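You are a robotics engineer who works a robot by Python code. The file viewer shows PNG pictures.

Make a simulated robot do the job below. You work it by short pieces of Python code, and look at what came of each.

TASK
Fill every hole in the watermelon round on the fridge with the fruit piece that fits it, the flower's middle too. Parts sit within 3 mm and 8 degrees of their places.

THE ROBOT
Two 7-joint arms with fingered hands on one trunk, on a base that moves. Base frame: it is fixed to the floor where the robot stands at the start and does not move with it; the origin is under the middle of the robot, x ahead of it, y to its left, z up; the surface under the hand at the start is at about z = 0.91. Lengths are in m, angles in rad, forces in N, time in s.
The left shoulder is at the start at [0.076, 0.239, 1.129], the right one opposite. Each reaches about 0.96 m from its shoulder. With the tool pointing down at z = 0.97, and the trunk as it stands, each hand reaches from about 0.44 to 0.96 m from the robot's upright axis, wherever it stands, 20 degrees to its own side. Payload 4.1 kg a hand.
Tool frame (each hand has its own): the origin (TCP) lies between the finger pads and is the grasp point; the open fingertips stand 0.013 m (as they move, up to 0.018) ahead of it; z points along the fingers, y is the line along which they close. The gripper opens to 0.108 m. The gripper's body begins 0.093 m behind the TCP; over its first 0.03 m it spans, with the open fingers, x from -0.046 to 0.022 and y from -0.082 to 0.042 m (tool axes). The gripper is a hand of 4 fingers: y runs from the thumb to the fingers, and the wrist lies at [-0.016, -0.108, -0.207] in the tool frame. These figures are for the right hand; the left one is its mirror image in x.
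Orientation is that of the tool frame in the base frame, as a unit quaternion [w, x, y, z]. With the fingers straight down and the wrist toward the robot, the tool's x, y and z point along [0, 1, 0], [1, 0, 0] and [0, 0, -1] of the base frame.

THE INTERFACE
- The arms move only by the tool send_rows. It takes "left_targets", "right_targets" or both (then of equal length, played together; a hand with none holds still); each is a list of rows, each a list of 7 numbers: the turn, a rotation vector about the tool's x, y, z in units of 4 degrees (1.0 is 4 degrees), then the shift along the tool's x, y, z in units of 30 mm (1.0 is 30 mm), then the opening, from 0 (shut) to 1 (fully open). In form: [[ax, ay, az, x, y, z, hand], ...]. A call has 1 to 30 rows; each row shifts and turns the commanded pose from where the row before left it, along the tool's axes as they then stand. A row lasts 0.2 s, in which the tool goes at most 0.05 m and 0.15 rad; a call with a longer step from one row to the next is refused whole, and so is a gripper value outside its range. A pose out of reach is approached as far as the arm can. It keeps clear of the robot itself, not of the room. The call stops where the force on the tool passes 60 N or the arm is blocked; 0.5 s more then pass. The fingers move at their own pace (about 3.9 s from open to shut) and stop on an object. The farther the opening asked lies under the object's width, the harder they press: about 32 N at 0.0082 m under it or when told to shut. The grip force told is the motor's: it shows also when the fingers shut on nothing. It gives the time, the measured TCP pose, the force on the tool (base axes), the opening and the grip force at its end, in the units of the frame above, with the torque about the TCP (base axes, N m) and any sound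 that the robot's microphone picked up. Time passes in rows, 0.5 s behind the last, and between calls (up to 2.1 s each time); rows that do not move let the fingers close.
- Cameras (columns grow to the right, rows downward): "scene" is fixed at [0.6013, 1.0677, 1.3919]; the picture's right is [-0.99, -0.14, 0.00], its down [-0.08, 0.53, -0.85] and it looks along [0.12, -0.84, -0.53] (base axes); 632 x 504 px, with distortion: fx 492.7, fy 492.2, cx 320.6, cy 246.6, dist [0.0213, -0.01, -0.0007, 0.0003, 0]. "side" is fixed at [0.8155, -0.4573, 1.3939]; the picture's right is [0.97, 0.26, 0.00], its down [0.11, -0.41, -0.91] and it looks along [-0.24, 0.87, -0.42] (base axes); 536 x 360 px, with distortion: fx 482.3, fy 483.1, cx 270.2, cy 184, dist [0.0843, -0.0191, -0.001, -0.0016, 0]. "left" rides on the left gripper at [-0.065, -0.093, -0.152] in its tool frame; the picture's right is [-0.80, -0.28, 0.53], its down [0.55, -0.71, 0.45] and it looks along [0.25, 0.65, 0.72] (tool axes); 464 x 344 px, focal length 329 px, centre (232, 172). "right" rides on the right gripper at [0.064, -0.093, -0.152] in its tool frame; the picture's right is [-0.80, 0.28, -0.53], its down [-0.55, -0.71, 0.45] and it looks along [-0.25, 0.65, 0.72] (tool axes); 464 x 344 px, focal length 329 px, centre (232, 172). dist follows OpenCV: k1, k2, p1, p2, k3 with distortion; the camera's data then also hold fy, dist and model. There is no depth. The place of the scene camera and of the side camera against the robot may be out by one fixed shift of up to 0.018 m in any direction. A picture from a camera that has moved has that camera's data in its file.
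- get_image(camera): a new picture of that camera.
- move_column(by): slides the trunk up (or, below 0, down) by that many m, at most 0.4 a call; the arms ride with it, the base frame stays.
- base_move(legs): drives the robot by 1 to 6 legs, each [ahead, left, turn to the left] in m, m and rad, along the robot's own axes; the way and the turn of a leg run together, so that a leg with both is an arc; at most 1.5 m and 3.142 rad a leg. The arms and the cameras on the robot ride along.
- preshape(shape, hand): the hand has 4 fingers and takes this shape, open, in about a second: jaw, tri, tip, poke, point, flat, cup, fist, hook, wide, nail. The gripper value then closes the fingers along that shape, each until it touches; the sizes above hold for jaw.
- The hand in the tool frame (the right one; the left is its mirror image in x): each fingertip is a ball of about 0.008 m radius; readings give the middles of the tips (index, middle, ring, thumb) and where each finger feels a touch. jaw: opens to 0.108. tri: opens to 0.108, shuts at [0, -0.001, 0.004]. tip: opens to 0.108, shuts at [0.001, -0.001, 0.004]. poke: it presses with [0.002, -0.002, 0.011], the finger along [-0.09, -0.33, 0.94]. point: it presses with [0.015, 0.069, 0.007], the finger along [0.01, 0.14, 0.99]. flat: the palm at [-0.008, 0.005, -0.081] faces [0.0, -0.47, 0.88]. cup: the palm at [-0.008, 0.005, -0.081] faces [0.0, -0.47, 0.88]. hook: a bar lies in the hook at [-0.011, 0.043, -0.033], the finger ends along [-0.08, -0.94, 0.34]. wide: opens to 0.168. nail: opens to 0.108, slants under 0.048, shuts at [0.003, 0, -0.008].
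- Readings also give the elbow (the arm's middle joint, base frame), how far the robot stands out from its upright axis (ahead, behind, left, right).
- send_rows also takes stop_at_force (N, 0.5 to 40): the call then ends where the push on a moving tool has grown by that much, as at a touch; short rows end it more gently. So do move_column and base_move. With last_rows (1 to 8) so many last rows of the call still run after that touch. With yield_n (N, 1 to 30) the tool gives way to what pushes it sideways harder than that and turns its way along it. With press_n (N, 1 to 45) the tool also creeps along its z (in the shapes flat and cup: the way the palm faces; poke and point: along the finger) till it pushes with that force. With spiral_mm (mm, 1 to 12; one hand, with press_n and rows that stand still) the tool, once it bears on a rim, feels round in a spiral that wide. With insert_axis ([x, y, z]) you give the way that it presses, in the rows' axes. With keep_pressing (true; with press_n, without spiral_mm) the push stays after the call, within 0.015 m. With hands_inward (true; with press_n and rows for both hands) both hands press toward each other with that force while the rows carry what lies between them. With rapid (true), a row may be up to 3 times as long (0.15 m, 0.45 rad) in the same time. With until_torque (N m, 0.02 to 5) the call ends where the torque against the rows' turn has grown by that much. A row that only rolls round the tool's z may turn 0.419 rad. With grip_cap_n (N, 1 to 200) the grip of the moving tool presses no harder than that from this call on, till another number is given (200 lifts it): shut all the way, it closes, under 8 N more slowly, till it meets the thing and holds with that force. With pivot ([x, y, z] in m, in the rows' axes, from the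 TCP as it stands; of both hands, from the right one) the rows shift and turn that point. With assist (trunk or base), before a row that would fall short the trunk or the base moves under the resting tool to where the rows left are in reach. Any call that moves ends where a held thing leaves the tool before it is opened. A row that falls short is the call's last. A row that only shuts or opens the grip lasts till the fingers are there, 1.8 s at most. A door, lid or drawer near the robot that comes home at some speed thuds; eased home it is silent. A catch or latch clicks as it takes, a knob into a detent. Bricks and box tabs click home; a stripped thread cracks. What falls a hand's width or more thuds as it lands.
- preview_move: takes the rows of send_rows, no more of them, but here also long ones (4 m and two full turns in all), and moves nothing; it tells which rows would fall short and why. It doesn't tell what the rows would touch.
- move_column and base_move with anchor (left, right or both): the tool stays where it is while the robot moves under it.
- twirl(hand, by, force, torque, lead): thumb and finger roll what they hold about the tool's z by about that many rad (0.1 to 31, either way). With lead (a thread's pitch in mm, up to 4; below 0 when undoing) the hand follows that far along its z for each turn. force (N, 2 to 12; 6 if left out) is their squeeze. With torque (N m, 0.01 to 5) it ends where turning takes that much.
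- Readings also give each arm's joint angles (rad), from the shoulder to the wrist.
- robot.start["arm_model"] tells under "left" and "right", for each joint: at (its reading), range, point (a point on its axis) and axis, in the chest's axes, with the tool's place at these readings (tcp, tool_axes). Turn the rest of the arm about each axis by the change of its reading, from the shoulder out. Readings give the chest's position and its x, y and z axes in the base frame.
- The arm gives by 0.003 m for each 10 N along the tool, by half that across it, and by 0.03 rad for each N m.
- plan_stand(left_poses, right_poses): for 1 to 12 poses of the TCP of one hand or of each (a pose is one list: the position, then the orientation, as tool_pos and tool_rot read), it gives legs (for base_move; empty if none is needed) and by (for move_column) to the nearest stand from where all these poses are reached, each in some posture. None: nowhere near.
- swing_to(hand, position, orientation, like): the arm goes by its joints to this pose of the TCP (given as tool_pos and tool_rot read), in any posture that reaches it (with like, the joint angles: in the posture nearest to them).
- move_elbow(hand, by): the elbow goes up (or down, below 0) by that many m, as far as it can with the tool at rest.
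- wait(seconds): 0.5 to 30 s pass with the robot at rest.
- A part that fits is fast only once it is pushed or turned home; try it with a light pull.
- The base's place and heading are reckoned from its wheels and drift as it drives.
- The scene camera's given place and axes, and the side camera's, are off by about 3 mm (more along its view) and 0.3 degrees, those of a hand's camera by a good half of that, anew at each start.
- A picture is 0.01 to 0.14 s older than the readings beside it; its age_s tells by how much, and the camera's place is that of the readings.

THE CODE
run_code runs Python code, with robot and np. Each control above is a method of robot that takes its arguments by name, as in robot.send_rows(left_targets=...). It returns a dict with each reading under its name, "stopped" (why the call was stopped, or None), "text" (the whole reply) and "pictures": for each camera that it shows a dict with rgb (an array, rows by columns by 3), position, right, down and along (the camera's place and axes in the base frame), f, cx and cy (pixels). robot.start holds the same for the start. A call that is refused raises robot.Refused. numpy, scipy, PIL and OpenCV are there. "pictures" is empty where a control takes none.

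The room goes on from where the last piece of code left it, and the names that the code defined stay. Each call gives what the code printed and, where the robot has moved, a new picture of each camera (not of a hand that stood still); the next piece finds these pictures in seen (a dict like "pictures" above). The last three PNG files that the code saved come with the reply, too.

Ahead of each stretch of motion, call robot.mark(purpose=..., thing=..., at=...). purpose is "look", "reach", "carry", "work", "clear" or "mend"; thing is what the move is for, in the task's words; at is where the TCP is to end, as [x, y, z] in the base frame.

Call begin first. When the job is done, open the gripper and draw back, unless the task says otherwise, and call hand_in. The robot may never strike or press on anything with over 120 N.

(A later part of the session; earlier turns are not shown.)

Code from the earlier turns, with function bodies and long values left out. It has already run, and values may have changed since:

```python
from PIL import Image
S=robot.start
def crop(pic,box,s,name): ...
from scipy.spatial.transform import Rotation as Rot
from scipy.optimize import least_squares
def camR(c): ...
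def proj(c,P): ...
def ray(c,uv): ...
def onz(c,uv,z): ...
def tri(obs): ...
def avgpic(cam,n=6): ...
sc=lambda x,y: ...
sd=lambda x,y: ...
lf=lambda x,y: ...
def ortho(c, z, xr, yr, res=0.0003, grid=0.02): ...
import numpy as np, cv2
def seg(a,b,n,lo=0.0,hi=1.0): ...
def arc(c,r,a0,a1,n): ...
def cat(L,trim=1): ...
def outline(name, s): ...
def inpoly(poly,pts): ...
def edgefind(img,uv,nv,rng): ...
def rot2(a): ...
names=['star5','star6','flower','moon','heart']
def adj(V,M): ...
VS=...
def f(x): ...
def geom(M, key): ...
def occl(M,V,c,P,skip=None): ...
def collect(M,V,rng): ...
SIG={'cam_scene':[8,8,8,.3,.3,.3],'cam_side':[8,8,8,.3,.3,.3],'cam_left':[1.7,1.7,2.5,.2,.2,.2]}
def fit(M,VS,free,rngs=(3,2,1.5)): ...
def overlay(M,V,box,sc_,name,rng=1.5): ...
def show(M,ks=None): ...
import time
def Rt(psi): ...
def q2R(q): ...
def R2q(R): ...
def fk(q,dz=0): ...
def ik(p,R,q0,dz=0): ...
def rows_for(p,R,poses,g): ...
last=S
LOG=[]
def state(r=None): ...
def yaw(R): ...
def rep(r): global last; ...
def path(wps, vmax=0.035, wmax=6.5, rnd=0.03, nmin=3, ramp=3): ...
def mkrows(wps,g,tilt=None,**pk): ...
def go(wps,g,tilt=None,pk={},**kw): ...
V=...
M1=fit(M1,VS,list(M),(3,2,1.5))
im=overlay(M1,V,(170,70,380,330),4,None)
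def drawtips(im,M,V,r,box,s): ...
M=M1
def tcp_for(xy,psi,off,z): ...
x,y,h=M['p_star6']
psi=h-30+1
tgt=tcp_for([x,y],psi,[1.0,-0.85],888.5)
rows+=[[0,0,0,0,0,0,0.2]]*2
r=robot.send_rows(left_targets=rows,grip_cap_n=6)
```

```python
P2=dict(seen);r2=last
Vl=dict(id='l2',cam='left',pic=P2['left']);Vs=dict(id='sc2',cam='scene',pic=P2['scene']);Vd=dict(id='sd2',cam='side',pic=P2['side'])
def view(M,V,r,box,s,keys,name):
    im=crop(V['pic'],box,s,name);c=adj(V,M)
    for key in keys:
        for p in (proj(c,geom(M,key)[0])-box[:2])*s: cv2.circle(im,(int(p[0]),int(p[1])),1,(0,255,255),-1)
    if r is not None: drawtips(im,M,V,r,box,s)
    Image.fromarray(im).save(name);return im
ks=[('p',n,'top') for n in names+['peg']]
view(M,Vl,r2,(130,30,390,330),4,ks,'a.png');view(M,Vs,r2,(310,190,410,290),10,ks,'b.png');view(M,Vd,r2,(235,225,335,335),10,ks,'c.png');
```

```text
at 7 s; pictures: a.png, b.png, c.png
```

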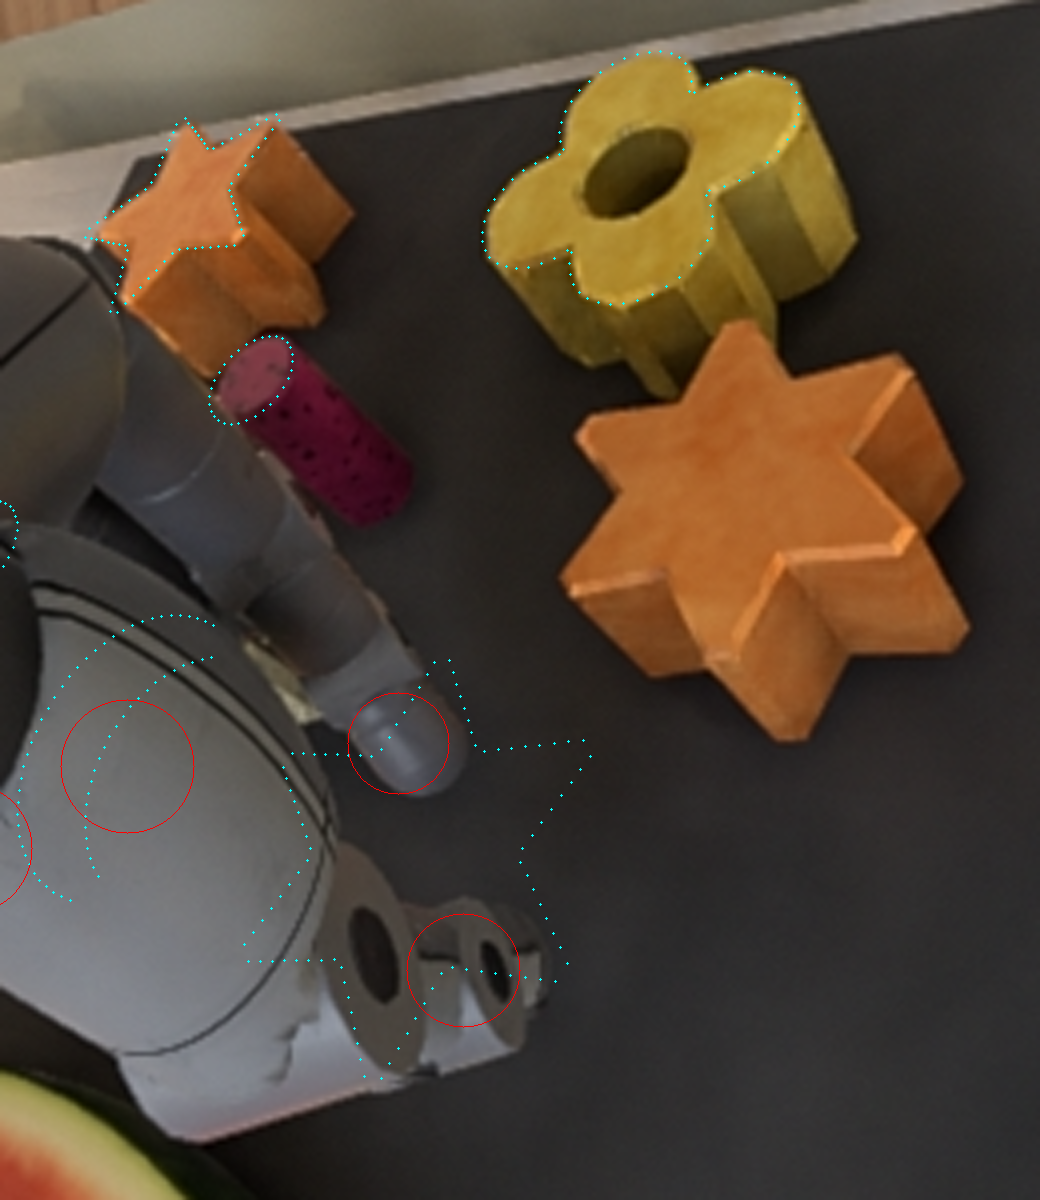

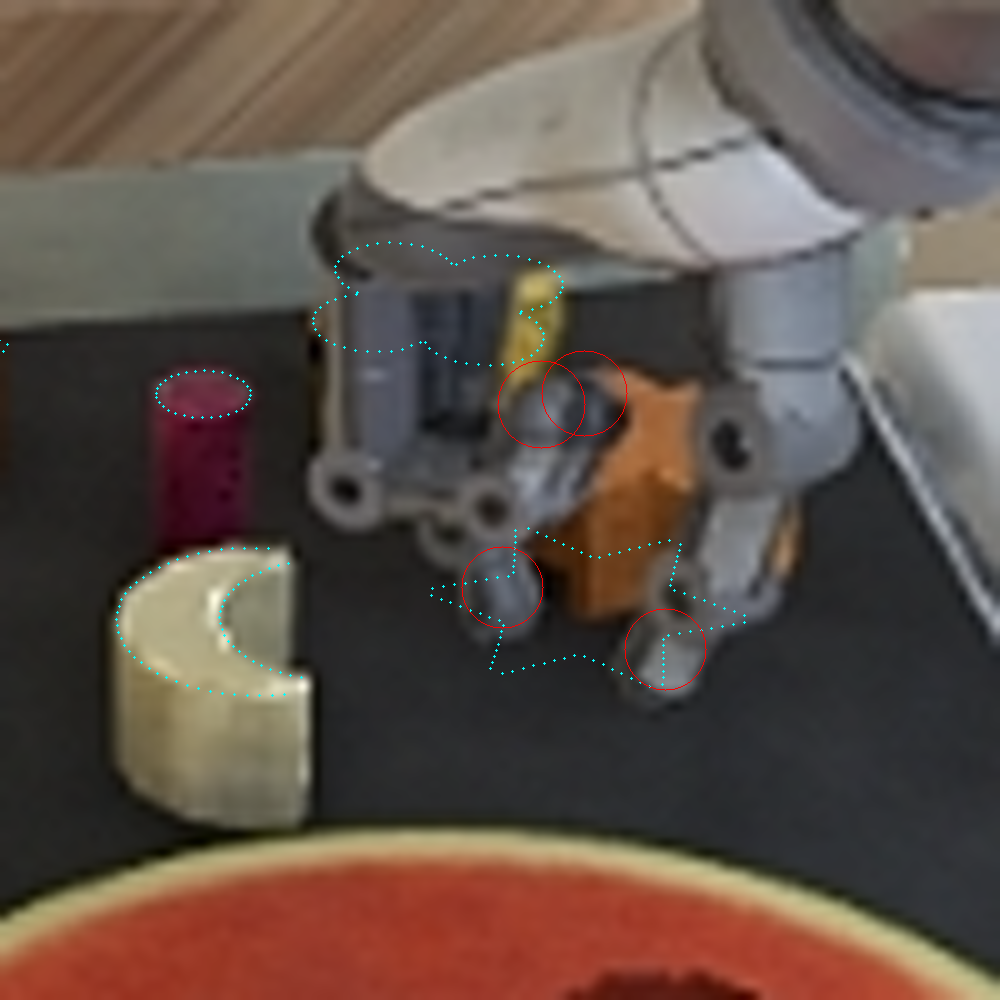

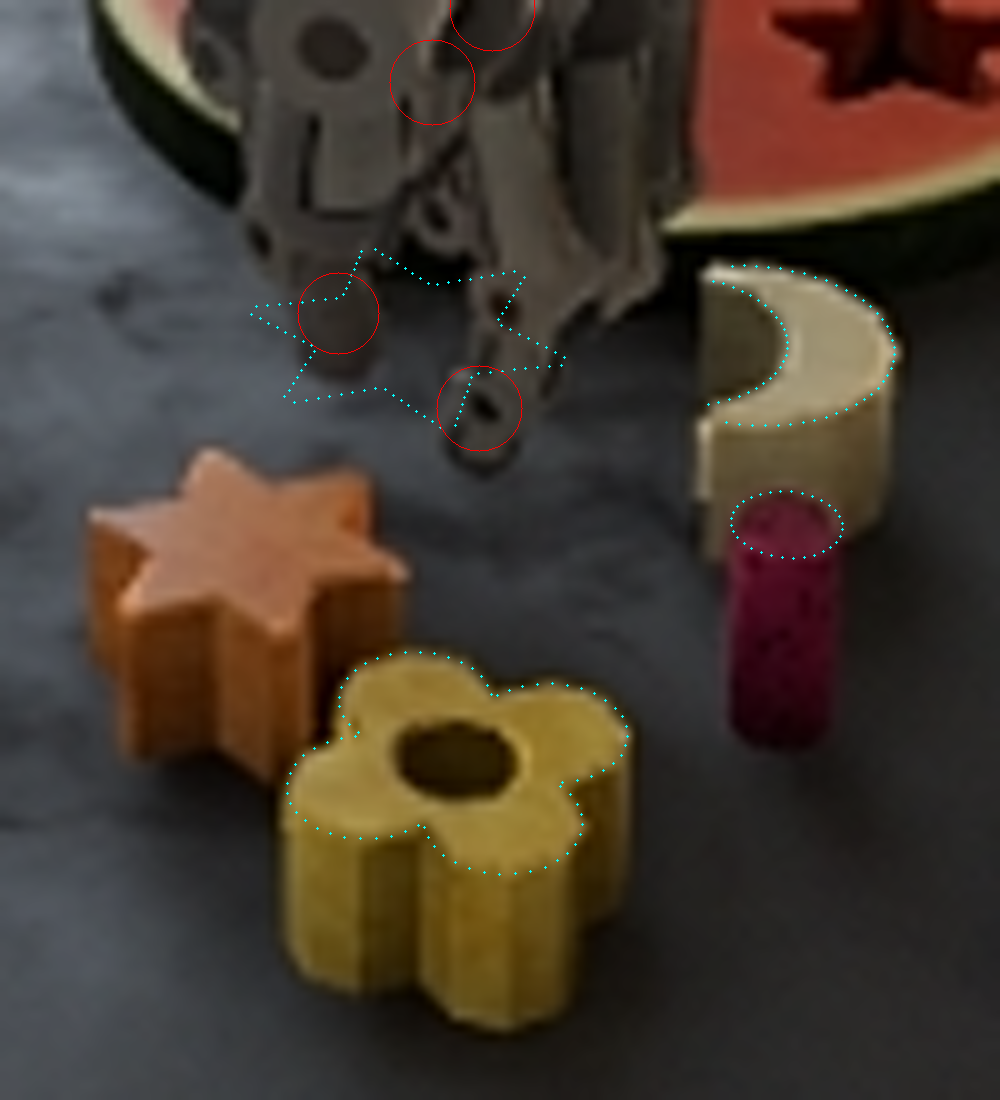

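```python
c=adj(Vl,M)
tp=onz(c,np.array([(740,322),(903,362),(905,540),(722,660),(565,585),(580,425)])/4+[130,30],M['z'][2]/1000);ctr=tp.mean(0);print(ctr,np.degrees(np.arctan2(*(tp-ctr)[:,1::-1].T)),np.linalg.norm(tp-ctr,axis=1))
# pose kinds: 'p' first place, 'q','r'.. later places on the board
M['q_star6']=np.array([ctr[0]*1000,ctr[1]*1000,np.degrees(np.arctan2(*(tp-ctr)[0,1::-1]))])
Vl.update(rs=1.5,pieces=[('q','star6')]+[('p',n) for n in ['star5','flower','moon','heart','peg']],skip=[('p','heart'),('p','moon')],mask=[[(0,125),(110,85),(155,88),(200,145),(248,205),(245,230),(216,228),(222,250),(268,252),(270,285),(240,305),(185,320),(158,295),(100,290),(30,344),(0,344)]])
VS.append(Vl);M['v_l2']=np.zeros(6)
M=fit(M,[Vl],['q_star6'],(4,2));M=fit(M,VS,list(M),(2,1.5));show(M)
def top(V,pose,z):
    x,y=pose[:2]/1000;im=ortho(adj(V,M),z/1000,(x-.035,x+.035),(y-.035,y+.035),0.00015,0)[:460,:460].astype(float)
    g=im[...,1]/(im[...,0]+1);g=cv2.GaussianBlur(g,(0,0),3);m=np.median(g[180:280,180:280]);return np.clip(128+(g-m)*2500,0,255).astype(np.uint8)
Image.fromarray(np.hstack([top(VS[3],M['p_star6'],M['z'][2]),top(Vl,M['q_star6'],M['z'][2])])).save('a.png')
```

```text
[0.6194007  0.21105607 0.89116281] [ -61.50355796 -120.11492425  179.66080919  120.49835003   59.41843426
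   -0.59452478] [0.02738991 0.02776022 0.02751819 0.02817591 0.02780821 0.02853153]
{'l2': (294, 0.59)}
{'sc0': (1001, 0.14), 'sd0': (821, 0.15), 'l0': (908, 0.15), 'l1': (344, 0.15), 'l2': (296, 0.19)}
s_star5 [33.3, 15.49]
s_star6 [32.57, 17.29]
s_flower [16.61, 12.71]
s_moon [26.11, 21.56, 15.12]
s_heart [27.62, 21.1, 19.76, 21.84, 25.53, 27.28, 25.74, 21.39, 15.09, 9.87]
s_peg [9.48]
s_bore [9.88]
s_melon [121.67]
p_star5 [787.29, 191.14, 98.91]
p_star6 [631.29, 279.69, -1.19]
p_flower [669.88, 163.85, 39.26]
p_moon [709.83, 296.58, 9.81]
p_heart [776.94, 296.47, 11.88]
p_peg [712.12, 226.75, -0.02]
h_star5 [699.85, 428.95, 102.45]
h_star6 [576.24, 496.37, 88.59]
h_flower [638.12, 462.63, 16.52]
h_moon [600.26, 393.03, -118.25]
h_heart [672.29, 525.84, -118.6]
h_melon [638.33, 462.46, 0.59]
z [860.33, 879.01, 890.41, 900.4]
c [0.44]
cam_scene [6.42, 12.58, 1.89, -0.32, 0.03, -0.09]
cam_side [2.35, 4.8, 1.38, -0.07, 0.01, -0.01]
cam_left [0.64, 0.49, -1.61, -0.14, 0.08, -0.03]
v_l1 [0.09, -0.05, -0.1, 0.0, -0.03, -0.05]
v_l0 [-0.09, -0.07, -0.1, -0.02, 0.01, -0.04]
q_star6 [620.1, 211.08, -60.37]
v_l2 [-0.04, 0.07, 0.2, -0.0, -0.03, 0.08]
at 7 s; pictures: a.png
```

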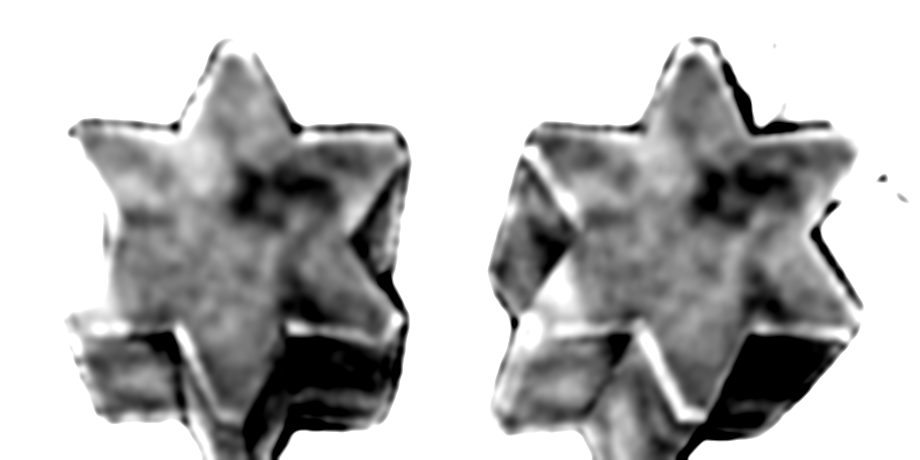

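```python
x,y,h=M['q_star6'];psi=h+90+1.5;tgt=tcp_for([x,y],psi,[1.0,-0.85],918)
robot.mark(purpose='mend',thing='six-pointed star fruit piece',at=tgt)
p,R=state()
r=go([[p[0],p[1]-0.005,0.935,yaw(R)+8],[tgt[0],tgt[1],0.935,psi-3],[*tgt,psi]],0.5,pk=dict(vmax=0.025));print(tgt,psi)
```

```text
13 rows
t 10.5 stopped None pos [620.  212.5 917.7] psi 31.08 zaxis [0.0064 0.0033] F [0.4, 1.0, 0.2] w 0.0523 gf 0.0
  tips [[0.5, 34.5, 4.1], [9.3, -4.1, -50.0], [25.9, -8.5, -60.5], [2.6, -35.3, 2.7]] q [0.963, 0.859, -0.909, 2.178, 0.677, -1.969, 1.726]
   left joints allow a turn about the tool's z of [4.712, -1.047]
[np.float64(0.6213487501260042), np.float64(0.21066307041270238), 0.918] 31.130695817915722
at 11 s; pictures: scene, left, side
```

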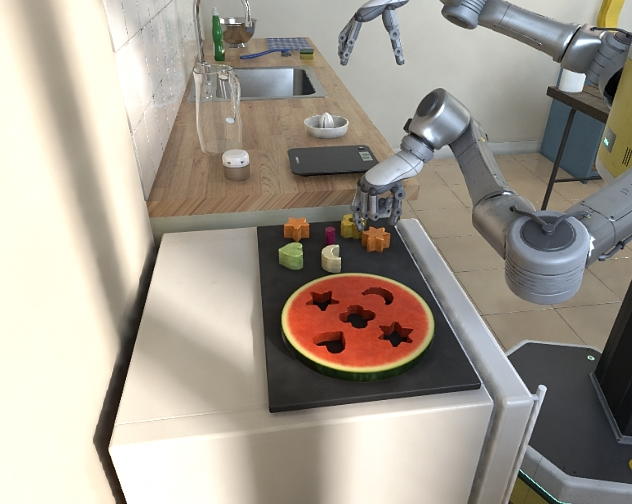

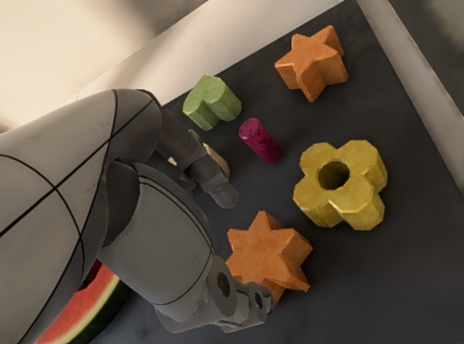

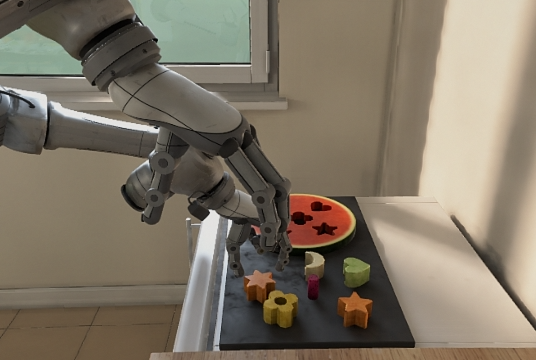

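```python
PC=[('q','star6')]+[('p',n) for n in ['star5','flower','moon','heart','peg']]
MASK50=VS[3]['mask']
V=dict(id='l3',cam='left',pic=seen['left'],rs=1.5,pieces=list(PC),skip=[('p','moon')],mask=MASK50);VS.append(V);M['v_l3']=np.zeros(6)
M=fit(M,[V],['v_l3'],(4,3));M=fit(M,VS,list(M),(2.5,1.5));show(M,[k for k in M if k[0]!='s'])
x,y,h=M['q_star6'];psi=h+90+1.5;tgt=tcp_for([x,y],psi,[1.2,-0.7],M['z'][2]-2.5)
robot.mark(purpose='reach',thing='six-pointed star fruit piece',at=tgt)
r=go([[*tgt,psi]],0.5,pk=dict(vmax=0.015,ramp=2));print(tgt,psi)
pic=robot.get_image(camera='left')['pictures']['left']
view(M,dict(id='x',cam='left',pic=pic),last,(150,150,350,344),5,[(k,n,'top') for k,n in PC],'a.png');
```

```text
{'l3': (394, 0.27)}
{'sc0': (1000, 0.14), 'sd0': (823, 0.16), 'l0': (908, 0.15), 'l1': (344, 0.15), 'l2': (296, 0.19), 'l3': (388, 0.18)}
p_star5 [784.98, 193.63, 99.1]
p_star6 [629.07, 281.58, -1.06]
p_flower [667.88, 166.13, 39.32]
p_moon [707.45, 298.6, 9.87]
p_heart [774.68, 298.76, 12.46]
p_peg [709.92, 228.9, -0.02]
h_star5 [697.2, 430.77, 102.59]
h_star6 [573.58, 497.77, 88.73]
h_flower [635.48, 464.24, 16.65]
h_moon [597.81, 394.61, -118.06]
h_heart [669.36, 527.2, -118.4]
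h_melon [635.67, 464.08, 0.63]
z [861.37, 880.01, 891.36, 901.27]
c [0.45]
cam_scene [2.69, 13.2, 2.53, -0.3, 0.13, -0.01]
cam_side [1.36, 8.41, 1.33, -0.07, 0.12, 0.04]
cam_left [0.83, 2.19, -3.5, -0.09, 0.18, 0.02]
v_l1 [0.06, -0.04, -0.19, -0.0, -0.01, -0.02]
v_l0 [0.06, 0.09, -0.22, 0.01, 0.01, 0.01]
q_star6 [618.07, 213.14, -60.26]
v_l2 [-0.03, 0.14, 0.19, -0.01, -0.02, 0.1]
v_l3 [-0.08, -0.26, 0.2, 0.01, -0.02, -0.07]
4 rows
t 11.8 stopped None pos [619.5 210.2 889.6] psi 31.08 zaxis [-0.0015  0.0054] F [-0.3, -0.8, 0.4] w 0.0523 gf 0.1
  tips [[0.5, 34.5, 4.1], [9.3, -4.1, -50.0], [25.9, -8.5, -60.5], [2.6, -35.3, 2.7]] q [1.011, 0.918, -1.061, 2.175, 0.7, -1.859, 1.819]
   left joints allow a turn about the tool's z of [4.712, -1.047]
[np.float64(0.6192954211825955), np.float64(0.21248051149690184), np.float64(0.8888563922895251)] 31.235921732590946
at 12 s; pictures: scene, left, side, a.png
```

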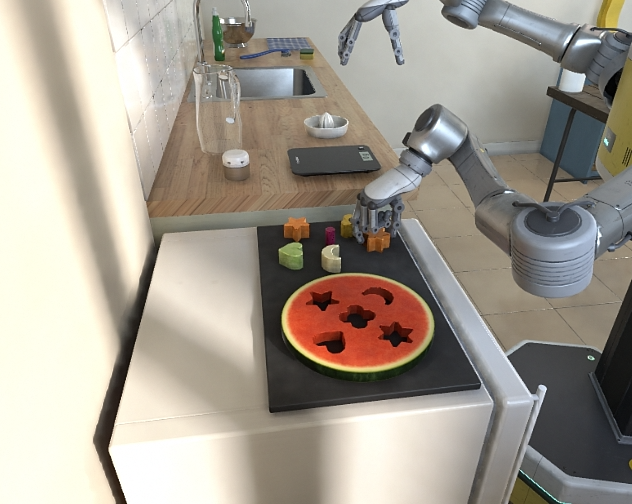

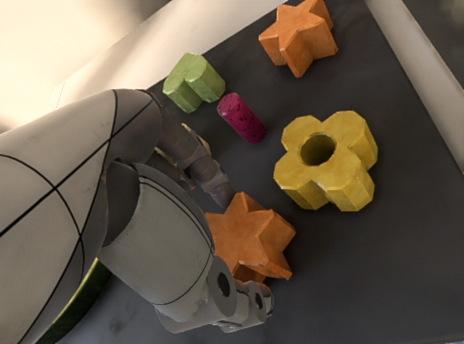

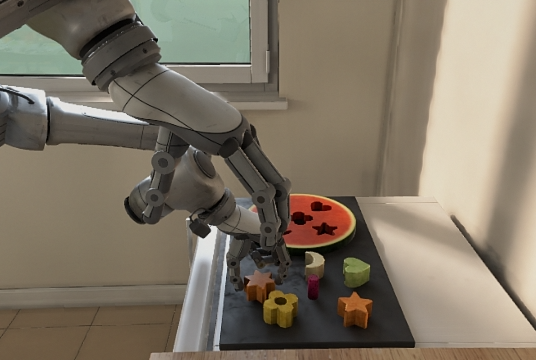

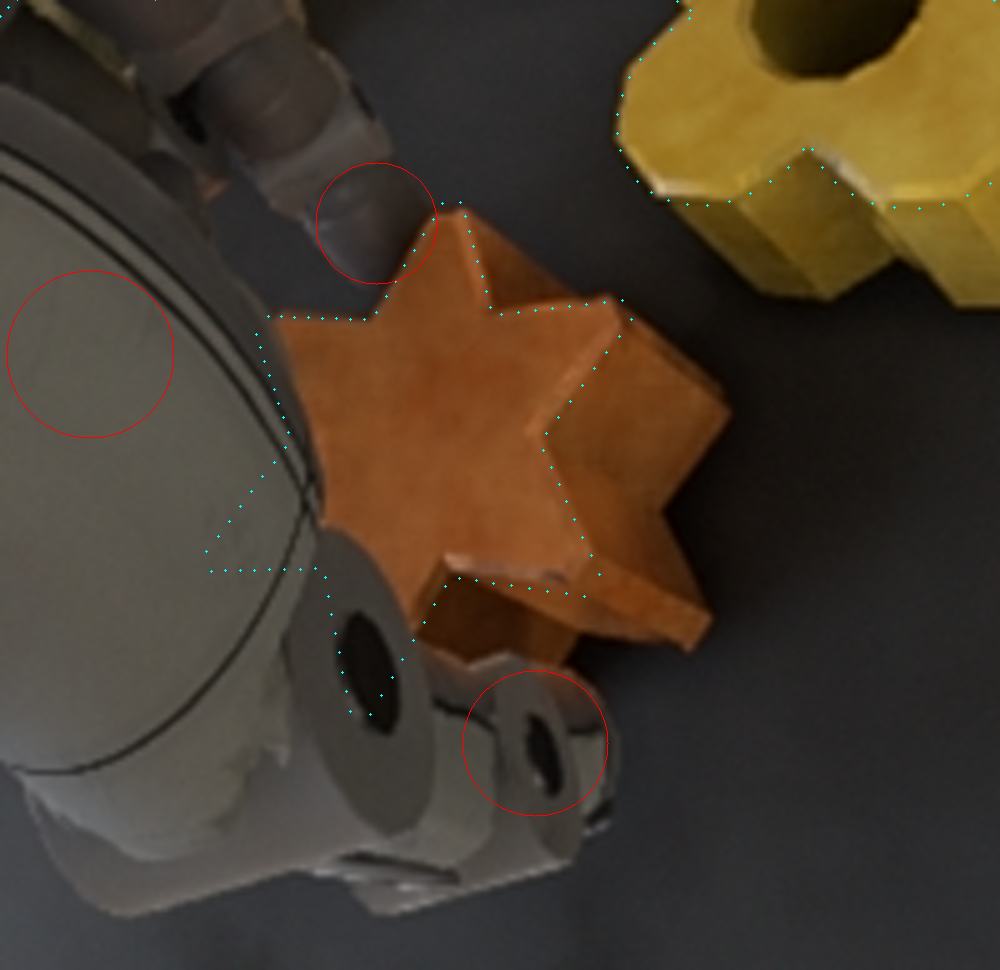

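```python
V=dict(id='l4',cam='left',pic=seen['left'],rs=1.5,pieces=list(PC),skip=[('p','moon')],mask=MASK50);VS.append(V);M['v_l4']=np.zeros(6)
rows=[[0,0,0,0.0013/0.03,0.0005/0.03,0.0005/0.03,0.45],[0,0,0,0,0,0,0],[0,0,0,0,0,0,0]]
r=robot.send_rows(left_targets=rows,grip_cap_n=5);rep(r)
pic=robot.get_image(camera='left')['pictures']['left']
view(M,dict(id='x',cam='left',pic=pic),last,(150,150,350,344),5,[(k,n,'top') for k,n in PC],'a.png');
```

```text
t 13.6 stopped None pos [618.2 212.  887.8] psi 31.02 zaxis [-0.0042  0.0047] F [-0.5, -0.4, -0.1] w 0.0332 gf 2.6
  tips [[-0.3, 24.1, 4.5], [8.6, -4.1, -57.7], [27.2, -8.8, -65.8], [2.5, -25.5, 3.0]] q [1.023, 0.932, -1.086, 2.18, 0.709, -1.84, 1.836]
   left_mean force [0.16, -0.39, 0.12]
   left_touch [[0.0002, 0.0189, 0.004], None, None, [0.0024, -0.0188, 0.0029]]
   left joints allow a turn about the tool's z of [4.712, -1.047]
at 14 s; pictures: scene, left, side, a.png
```

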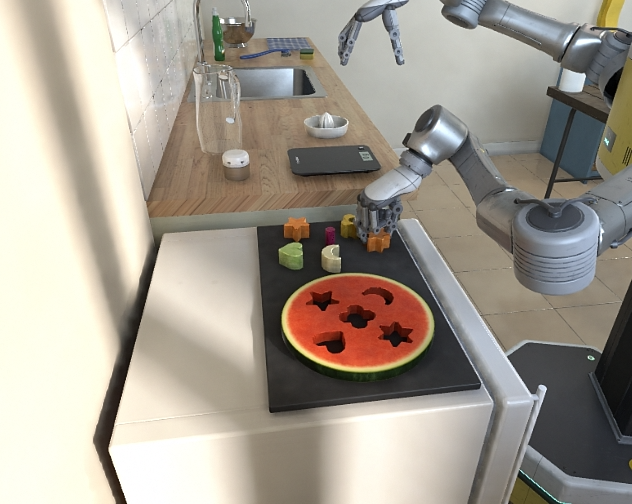

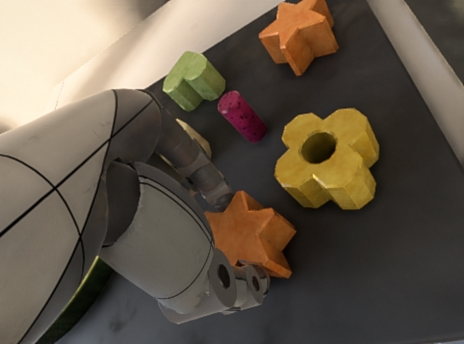

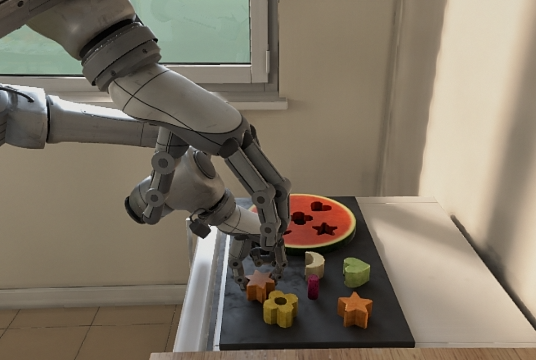

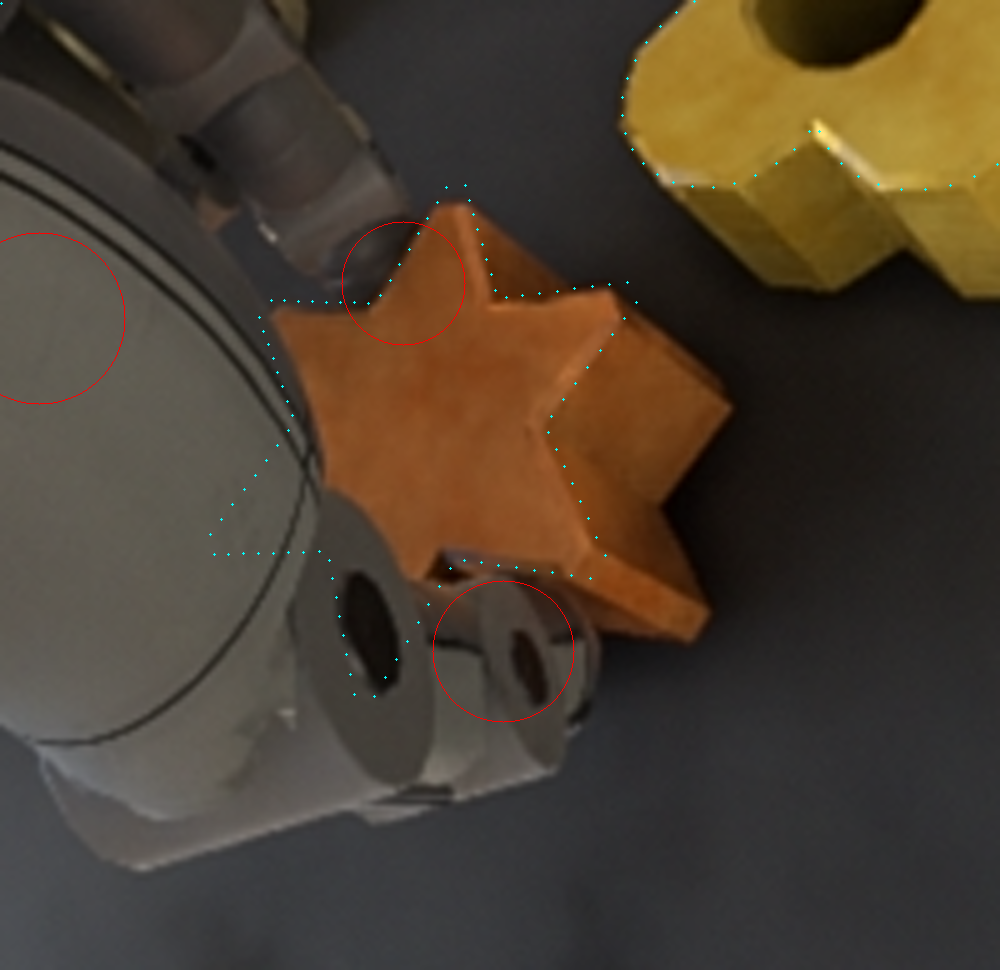

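```python
def carry_target(pose_piece,pose_hole,sym,z,near=None):
    p,R=state();d=pose_hole[2]-pose_piece[2];near=yaw(R) if near is None else near
    d=(d+yaw(R)-near+sym/2)%sym-sym/2+near-yaw(R)
    xy=pose_hole[:2]+rot2(np.radians(d))@(p[:2]*1000-pose_piece[:2]);return [xy[0]/1000,xy[1]/1000,z/1000],yaw(R)+d
p,R=state();zg=p[2]*1000;Gp,GR=p.copy(),R.copy()
tgt,psi=carry_target(M['q_star6'],M['h_star6'],60,zg+18.6+8,0)
robot.mark(purpose='carry',thing='six-pointed star fruit piece',at=tgt)
r=go([[p[0],p[1],0.935,yaw(R)],[tgt[0],tgt[1],0.935,psi],[*tgt,psi]],0,tilt='keep',pk=dict(vmax=0.03,ramp=4));print(tgt,psi)
```

```text
16 rows
t 17.3 stopped None pos [571.3 497.4 915.4] psi 0.49 zaxis [0.0014 0.0014] F [-0.4, -1.0, 1.0] w 0.0358 gf 2.9
  tips [[0.0, 24.5, 4.2], [9.4, -2.5, -58.9], [26.6, -6.4, -67.3], [2.5, -25.5, 3.0]] q [0.74, 1.772, -1.009, 2.114, 1.091, -0.714, 0.892]
   left_touch [[0.0008, 0.0192, 0.0038], None, None, [0.0023, -0.0186, 0.0035]]
   left joints allow a turn about the tool's z of [3.491, -2.269]
[np.float64(0.5731007402607516), np.float64(0.49672479937487063), np.float64(0.9144000000000001)] 0.019751168832328858
at 17 s; pictures: scene, left, side
```

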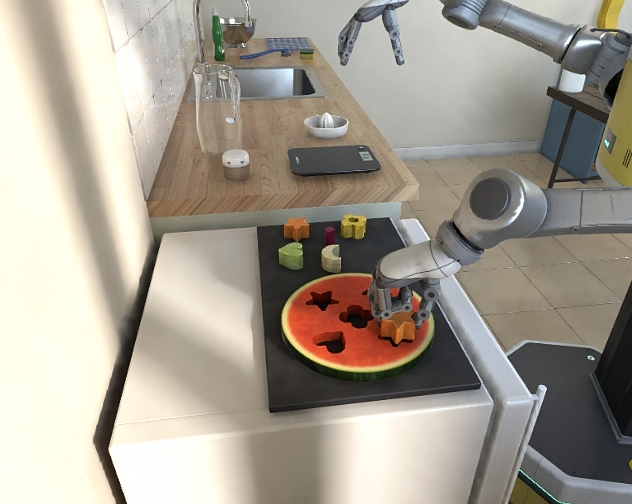

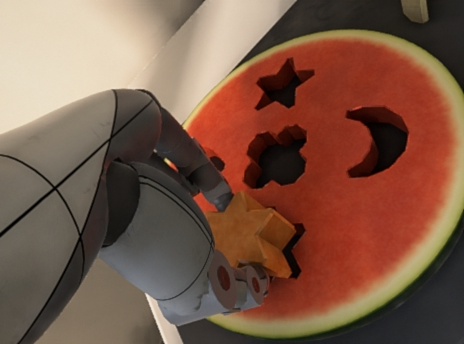

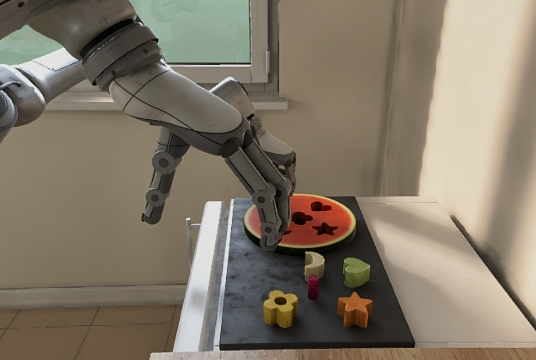

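```python
M['intr']=np.array([0.,0.]);SIG['intr']=[1.,2.]   # focal % and k1*100 of the hand camera
M['e']=np.array([0.,0.,0.]);SIG['e']=[1,1,1]       # edge offsets: near top edge, far top edge, hole bottom
M['b']=np.array([0.,0.,0.]);SIG['b']=[.3,.3,.3]    # pixel bias toward the dark side for each camera
_adj0=adj
def adj(V,M):
    c=_adj0(V,M)
    if V['cam']=='left': c['f']=c['f']*(1+M['intr'][0]/100);c['dist']=np.array([M['intr'][1]/100,0,0,0,0])
    return c
def geom(M,key):
    kind,name,lev=key
    P,N,ok=outline(name,M['s_'+name]); pose=M[kind+'_'+('flower' if name=='bore' else name)]
    if kind=='h' and name!='melon': P=P+N*M['c'][0]
    R=rot2(np.radians(pose[2]));P=P@R.T;N=np.c_[N@R.T,np.zeros(len(N))]
    z=M['z'][0] if lev=='bot' else (M['z'][1] if kind=='h' else M['z'][3 if name=='peg' else 2])
    P=np.c_[P,np.full(len(P),z-M['z'][0])]
    if len(pose)>3:
        T=Rot.from_rotvec(np.radians([pose[4],pose[5],0])).as_matrix();P=P@T.T+[0,0,pose[3]];N=N@T.T
    return (P+[pose[0],pose[1],M['z'][0]])/1000,N,ok
def occl(M,V,c,P,skip=None):
    o=np.zeros(len(P),bool); C=c['position']
    for kind,name in V.get('pieces',[('p',n) for n in names+['peg']])+[('h','melon')]:
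        if name=='melon' and skip=='melon': continue
        Q,N,_=geom(M,(kind,name,'top'));B,_,_=geom(M,(kind,name,'bot')); mg=(0.0012 if (kind,name)!=skip else -0.0004)
        for u in np.linspace(0,1,12):
            L=B+(Q-B)*u+N*mg;z=L[:,2].mean()
            if z<=P[:,2].mean()+0.002: continue
            X=P+(C-P)*((z-P[:,2])/(C[2]-P[:,2]))[:,None]
            if name=='melon' or np.min(np.linalg.norm(X[:,:2]-L[:,:2].mean(0),axis=1))<0.045: o|=inpoly(L[:,:2],X[:,:2])
    return o
def collect(M,V,rng):
    c=adj(V,M);img=V['pic']['rgb'].astype(float);H,W=img.shape[:2];out=[]
    pcs=V.get('pieces',[('p',n) for n in names+['peg']])
    ks=[(k,n,l) for k,n in pcs for l in(('top','bot') if k!='i' else ('top',))]+[(k,'bore','top') for k,n in pcs if n=='flower']+[('h',n,l) for n in V.get('holes',names) for l in('top','bot')]+[('h','melon','top')]
    for key in ks:
        if key[:2] in V.get('skip',[]) or key in V.get('skip',[]): continue
        P,N,ok=geom(M,key); ok=ok.copy(); d=c['position']-P; dn=d/np.linalg.norm(d,axis=1,keepdims=True); face=(dn*N).sum(1)
        ok&=(-dn@c['along'])>0.6
        et=np.zeros((len(P),3))
        if key[2]=='bot':
            if key[0]!='h': ok&=face>0.15
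            else:
                Q,_,_=geom(M,(key[0],key[1],'top')); X=P+d*((Q[0,2]-P[:,2])/d[:,2])[:,None]
                ok&=(face<-0.2)&inpoly((Q-N*0.002)[:,:2],X[:,:2]);et[:,2]=1
        elif key[1]!='melon':
            sg=1 if (key[0]!='h' and key[1]!='bore') else -1
            wpx=sg*face*0.025*c['f']/np.linalg.norm(d,axis=1); ok&=~((wpx>0.2)&(wpx<3))
            if key[0]!='h': et[:,0]=sg*(wpx>0.2);et[:,1]=sg*(wpx<=0.2)
        uv=proj(c,P);T=np.c_[-N[:,1],N[:,0],0*N[:,2]];t=proj(c,P+T*1e-4)-uv;t/=np.linalg.norm(t,axis=1,keepdims=True);nv=np.c_[t[:,1],-t[:,0]]
        ok&=(uv[:,0]>4)&(uv[:,0]<W-4)&(uv[:,1]>4)&(uv[:,1]<H-4)
        if not ok.any(): continue
        ok&=~occl(M,V,c,P,'melon' if key[0]=='h' else key[:2])
        for m in V.get('mask',[]): ok&=~inpoly(np.array(m,float),uv)
        idx=np.where(ok)[0]
        if len(idx)==0: continue
        e,g,ci,co=edgefind(img,uv[idx],nv[idx],rng); k=g>V.get('gmin',5)
        w_=(ci-co)**2;dark=((ci-co)/(ci+co+1)*w_).sum(1)/(w_.sum(1)+1e-6)
        if k.any(): out.append((key,idx[k],e[k],nv[idx][k],np.clip(g[k]/25,0.3,1)*(1-0.5*abs(et[idx][k][:,0])),et[idx][k],dark[k]))
    return out
def fit(M,VS,free,rngs=(3,2,1.5),prior={}):
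    M={k:v.copy() for k,v in M.items()};global COV
    for rng in rngs:
        obs=[collect(M,V,rng*V.get('rs',1)) for V in VS]; x0=np.concatenate([M[k] for k in free])
        st=[[np.concatenate([o[j] for o in ob]) for j in range(2,7)] for ob in obs];cache={}
        def un(x):
            m=dict(M);i=0
            for k in free: m[k]=x[i:i+len(M[k])];i+=len(M[k])
            return m
        def G(m,key):
            h=(key,m['s_'+key[1]].tobytes(),m[key[0]+'_'+('flower' if key[1]=='bore' else key[1])].tobytes(),m['z'].tobytes(),m['c'].tobytes())
            if h not in cache: cache[h]=geom(m,key)
            return cache[h]
        def f(x,split=False):
            m=un(x);r=[]
            for V,ob,(E,Nv,w,et,dk) in zip(VS,obs,st):
                c=adj(V,m);gs=[G(m,o[0]) for o in ob]
                P=np.vstack([g[0][o[1]] for g,o in zip(gs,ob)])+np.vstack([g[1][o[1]] for g,o in zip(gs,ob)])*(et@m['e'])[:,None]/1000
                e=((proj(c,P)-E)*Nv).sum(1)+dk*m['b'][['scene','side','left'].index(V['cam'])]
                if split: r.append(e); continue
                e=e/(0.3*V.get('rs',1)); r.append(0.5*w*np.sign(e)*np.sqrt(2*np.log1p(e*e/2)))
            if split: return r
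            for k in free:
                if k in prior: r.append((m[k]-prior[k][0])/prior[k][1])
                elif k in SIG: r.append(m[k]/SIG[k])
                elif k[:2]=='v_': r.append(m[k]/np.array([.4,.4,.4,.12,.12,.12]))
                else: r.append((m[k]-M[k])/8)
            return np.concatenate(r)
        s=least_squares(f,x0,x_scale='jac',max_nfev=10);M=un(s.x)
    COV=un(np.sqrt(np.diag(np.linalg.inv(s.jac.T@s.jac))))
    print({V['id']:(len(e),round(float(np.median(abs(e))),2)) for V,e in zip(VS,f(s.x,True))})
    return M
def overlay(M,V,box,sc_,name,rng=1.5):
    x0,y0,x1,y1=box;im=cv2.resize(np.ascontiguousarray(V['pic']['rgb'][y0:y1,x0:x1]),None,fx=sc_,fy=sc_,interpolation=cv2.INTER_CUBIC);c=adj(V,M)
    for key,idx,*_ in collect(M,V,rng*V.get('rs',1)):
        P=geom(M,key)[0]
        for p in (proj(c,P[idx])-[x0,y0])*sc_: cv2.circle(im,(int(p[0]),int(p[1])),1,(0,255,255) if key[0]!='h' else (255,255,0),-1)
    if name: Image.fromarray(im).save(name)
    return im
def predict(pose,Gp,GR,r=None):
    p,R=state(r);D=R@GR.T;b=p*1000+D@(np.r_[pose[:2],M['z'][0]+(pose[3] if len(pose)>3 else 0)]-Gp*1000)
    T=Rot.from_rotvec(np.radians([pose[4],pose[5],0])).as_matrix() if len(pose)>3 else np.eye(3)
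    A=D@T@Rot.from_euler('z',pose[2],degrees=True).as_matrix();zz=A[:,2]
    return np.array([b[0],b[1],np.degrees(np.arctan2(A[1,0],A[0,0])),b[2]-M['z'][0],np.degrees(-zz[1]),np.degrees(zz[0])])
M['t_star6']=predict(M['q_star6'],Gp,GR);print(M['t_star6'])
PC=[('t','star6')]+[('p',n) for n in ['star5','flower','moon','heart','peg']]
MASKG=[[(0,125),(110,85),(155,88),(200,140),(236,190),(230,205),(222,214),(205,214),(218,250),(235,262),(265,262),(273,285),(262,308),(175,330),(150,300),(100,270),(30,344),(0,344)]]
V=dict(id='l5',cam='left',pic=seen['left'],rs=1.5,pieces=list(PC),mask=MASKG);M['v_l5']=np.zeros(6)
V2=dict(id='sc5',cam='scene',pic=seen['scene'],pieces=list(PC),mask=[[(366,270),(440,230),(445,290),(428,328),(412,328),(410,312),(390,312),(386,322),(366,318)]])
M=fit(M,[V,V2],['v_l5','t_star6'],(3,2));show(M,['v_l5','t_star6','h_star6'])
VS+=[V,V2];t0=time.time()
M=fit(M,VS,list(M),(2,1.5));show(M);print(time.time()-t0,COV['t_star6'].round(2))
overlay(M,V,(170,40,430,330),4,'a.png');overlay(M,V2,(340,280,440,370),10,'b.png');
```

```text
[ 5.71843730e+02  4.98322316e+02 -9.08006953e+01  2.75966494e+01
 -2.73843665e-01 -1.53224968e-01]
{'l5': (395, 0.23), 'sc5': (792, 0.15)}
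v_l5 [1.15, 0.06, -0.77, 0.06, 0.05, 0.04]
t_star6 [571.81, 500.33, -91.4, 26.9, -0.09, 0.05]
h_star6 [573.58, 497.77, 88.73]
{'sc0': (998, 0.13), 'sd0': (817, 0.14), 'l0': (908, 0.13), 'l1': (346, 0.15), 'l2': (326, 0.18), 'l3': (414, 0.19), 'l4': (387, 0.22), 'l5': (399, 0.22), 'sc5': (788, 0.14)}
s_star5 [32.38, 14.86]
s_star6 [31.72, 16.79]
s_flower [16.45, 12.34]
s_moon [25.53, 21.59, 14.71]
s_heart [28.11, 20.97, 19.94, 21.88, 25.12, 26.48, 24.32, 19.57, 12.83, 7.0]
s_peg [9.06]
s_bore [10.26]
s_melon [121.08]
p_star5 [784.97, 194.06, 99.11]
p_star6 [629.26, 281.53, -1.01]
p_flower [668.26, 166.46, 39.37]
p_moon [707.32, 298.99, 10.87]
p_heart [773.38, 298.76, 12.95]
p_peg [710.04, 229.09, 0.01]
h_star5 [696.94, 430.74, 102.68]
h_star6 [573.42, 497.44, 88.77]
h_flower [635.19, 464.08, 16.68]
h_moon [597.71, 394.44, -118.04]
h_heart [669.42, 527.96, -118.33]
h_melon [635.39, 463.87, 1.32]
z [861.79, 880.44, 892.03, 902.0]
c [1.15]
cam_scene [1.72, 12.18, 0.9, -0.37, 0.19, 0.09]
cam_side [3.49, 11.52, -0.38, -0.11, 0.28, 0.03]
cam_left [0.71, 1.56, -3.02, 0.02, 0.22, 0.1]
v_l1 [0.04, -0.0, -0.12, 0.0, -0.03, -0.02]
v_l0 [-0.25, -0.12, 0.13, -0.02, 0.02, -0.02]
q_star6 [618.47, 213.25, -60.06]
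v_l2 [-0.16, 0.23, 0.41, 0.01, -0.05, 0.13]
v_l3 [-0.0, -0.2, 0.19, 0.02, -0.05, -0.09]
v_l4 [-0.27, 0.11, -0.02, 0.02, 0.03, 0.06]
intr [-0.03, 0.1]
e [0.36, 0.06, 0.12]
b [0.11, 0.01, 0.46]
t_star6 [571.61, 499.85, -91.26, 26.68, -0.4, 0.26]
v_l5 [0.63, -0.07, -0.59, -0.0, 0.04, 0.01]
7.580926895141602 [0.7  0.72 0.56 0.34 1.01 0.63]
at 17 s; pictures: a.png, b.png
```

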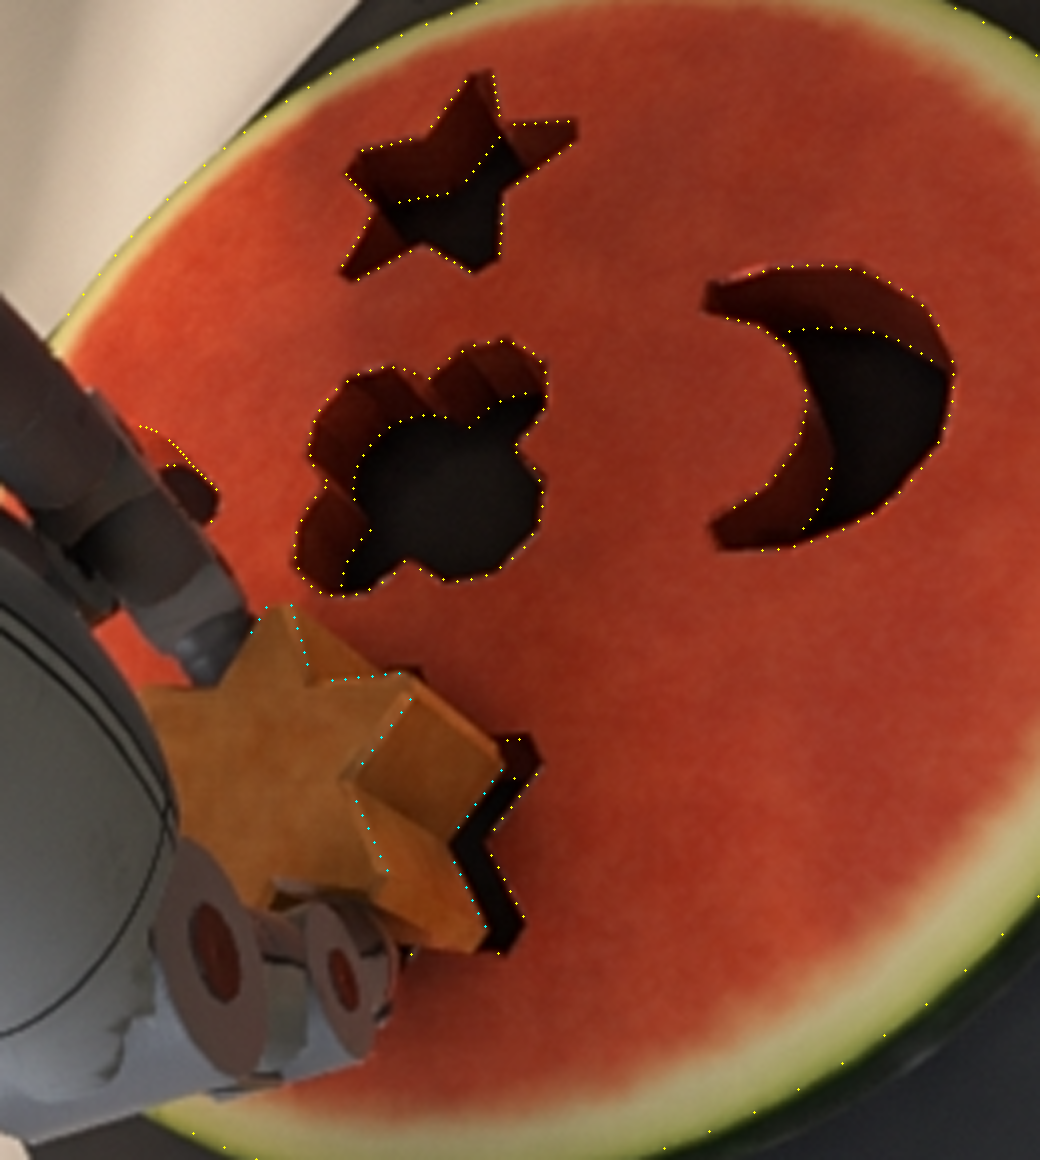

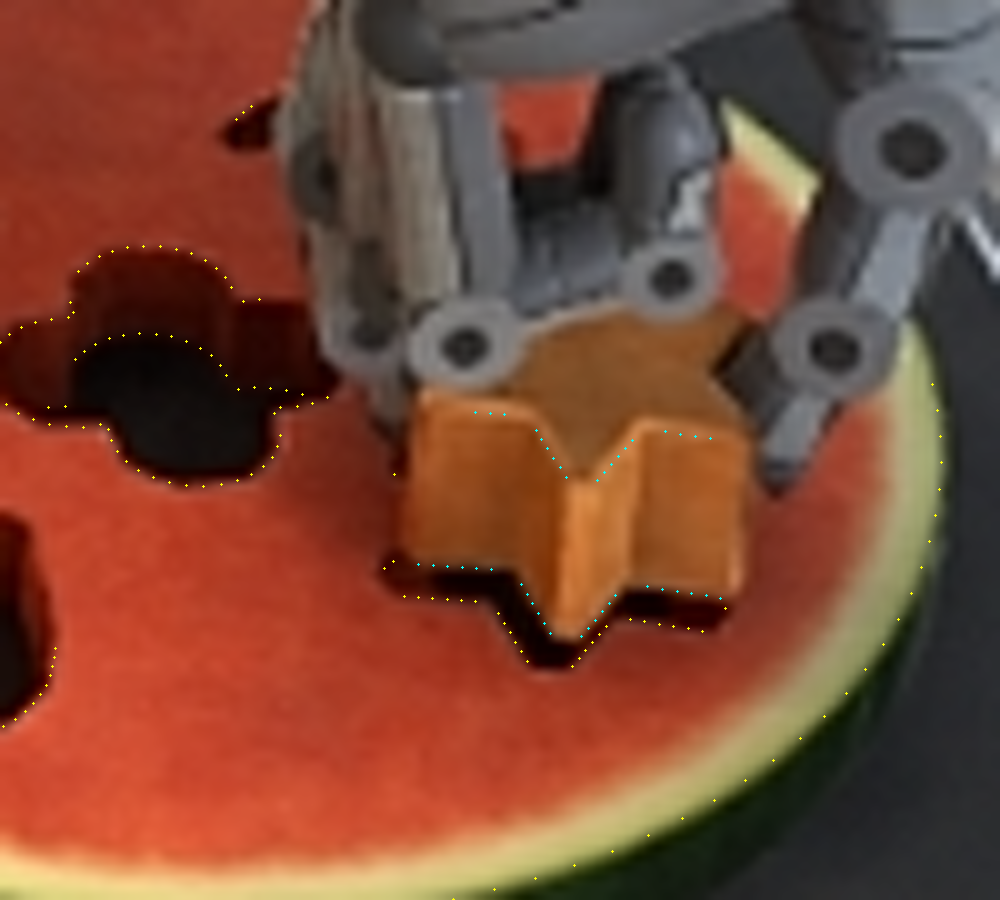

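```python
SYM=dict(star5=72,star6=60,flower=90,moon=360,heart=360,peg=1e-3)
def err(name,pose):
    h=M['h_'+name] if name!='peg' else M['i_flower'];s=SYM[name]
    return np.array([h[0]-pose[0],h[1]-pose[1],(h[2]-pose[2]+s/2)%s-s/2])
def step(name,pose,zb,n=4,fl=2,level=0.0,gain=1.0,g=0,**kw):
    # carries the held piece's foot to height zb over the board, the sideways part in the first fl rows
    p,R=state();e=err(name,pose)*gain;b=np.array([pose[0],pose[1],M['z'][0]+pose[3]])/1000;poses=[]
    for i in range(n):
        u=min(1,(i+1)/fl);v=(i+1)/n;D=Rot.from_rotvec(np.radians([-pose[4]*level,-pose[5]*level,e[2]])*u).as_matrix()
        poses.append((b+D@(p-b)+np.array([e[0]*u,e[1]*u,(zb-pose[3])*v])/1000,D@R))
    r=robot.send_rows(left_targets=rows_for(p,R,poses,g),**kw);rep(r);new=predict(pose,p,R);print('  piece',new.round(2),'err',err(name,new).round(2));return new
p,R=state();e=err('star6',M['t_star6'])
robot.mark(purpose='carry',thing='six-pointed star fruit piece',at=[p[0]+e[0]/1000,p[1]+e[1]/1000,0.896])
pose=step('star6',M['t_star6'],20.5,n=3,fl=1)
if np.linalg.norm(err('star6',pose)[:2])<0.9:
    pose=step('star6',pose,8.5,n=5,fl=1,gain=0.6,stop_at_force=3)
```

```text
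t 18.2 stopped None pos [574.2 494.3 909.3] psi 0.49 zaxis [0.0014 0.0014] F [0.2, -0.7, -1.2] w 0.0341 gf 3.5
  tips [[0.4, 23.6, 4.5], [9.2, -4.3, -57.8], [27.6, -6.3, -65.9], [2.5, -25.5, 3.0]] q [0.733, 1.754, -1.011, 2.112, 1.065, -0.717, 0.909]
   left_touch [[0.0015, 0.0188, 0.0043], None, None, [0.0026, -0.019, 0.0025]]
   left joints allow a turn about the tool's z of [3.491, -2.269]
  piece [ 5.7451e+02  4.9675e+02 -9.1260e+01  2.0580e+01 -4.0000e-01  2.6000e-01] err [-1.09  0.69  0.03]
at 18 s; pictures: scene, left, side
```

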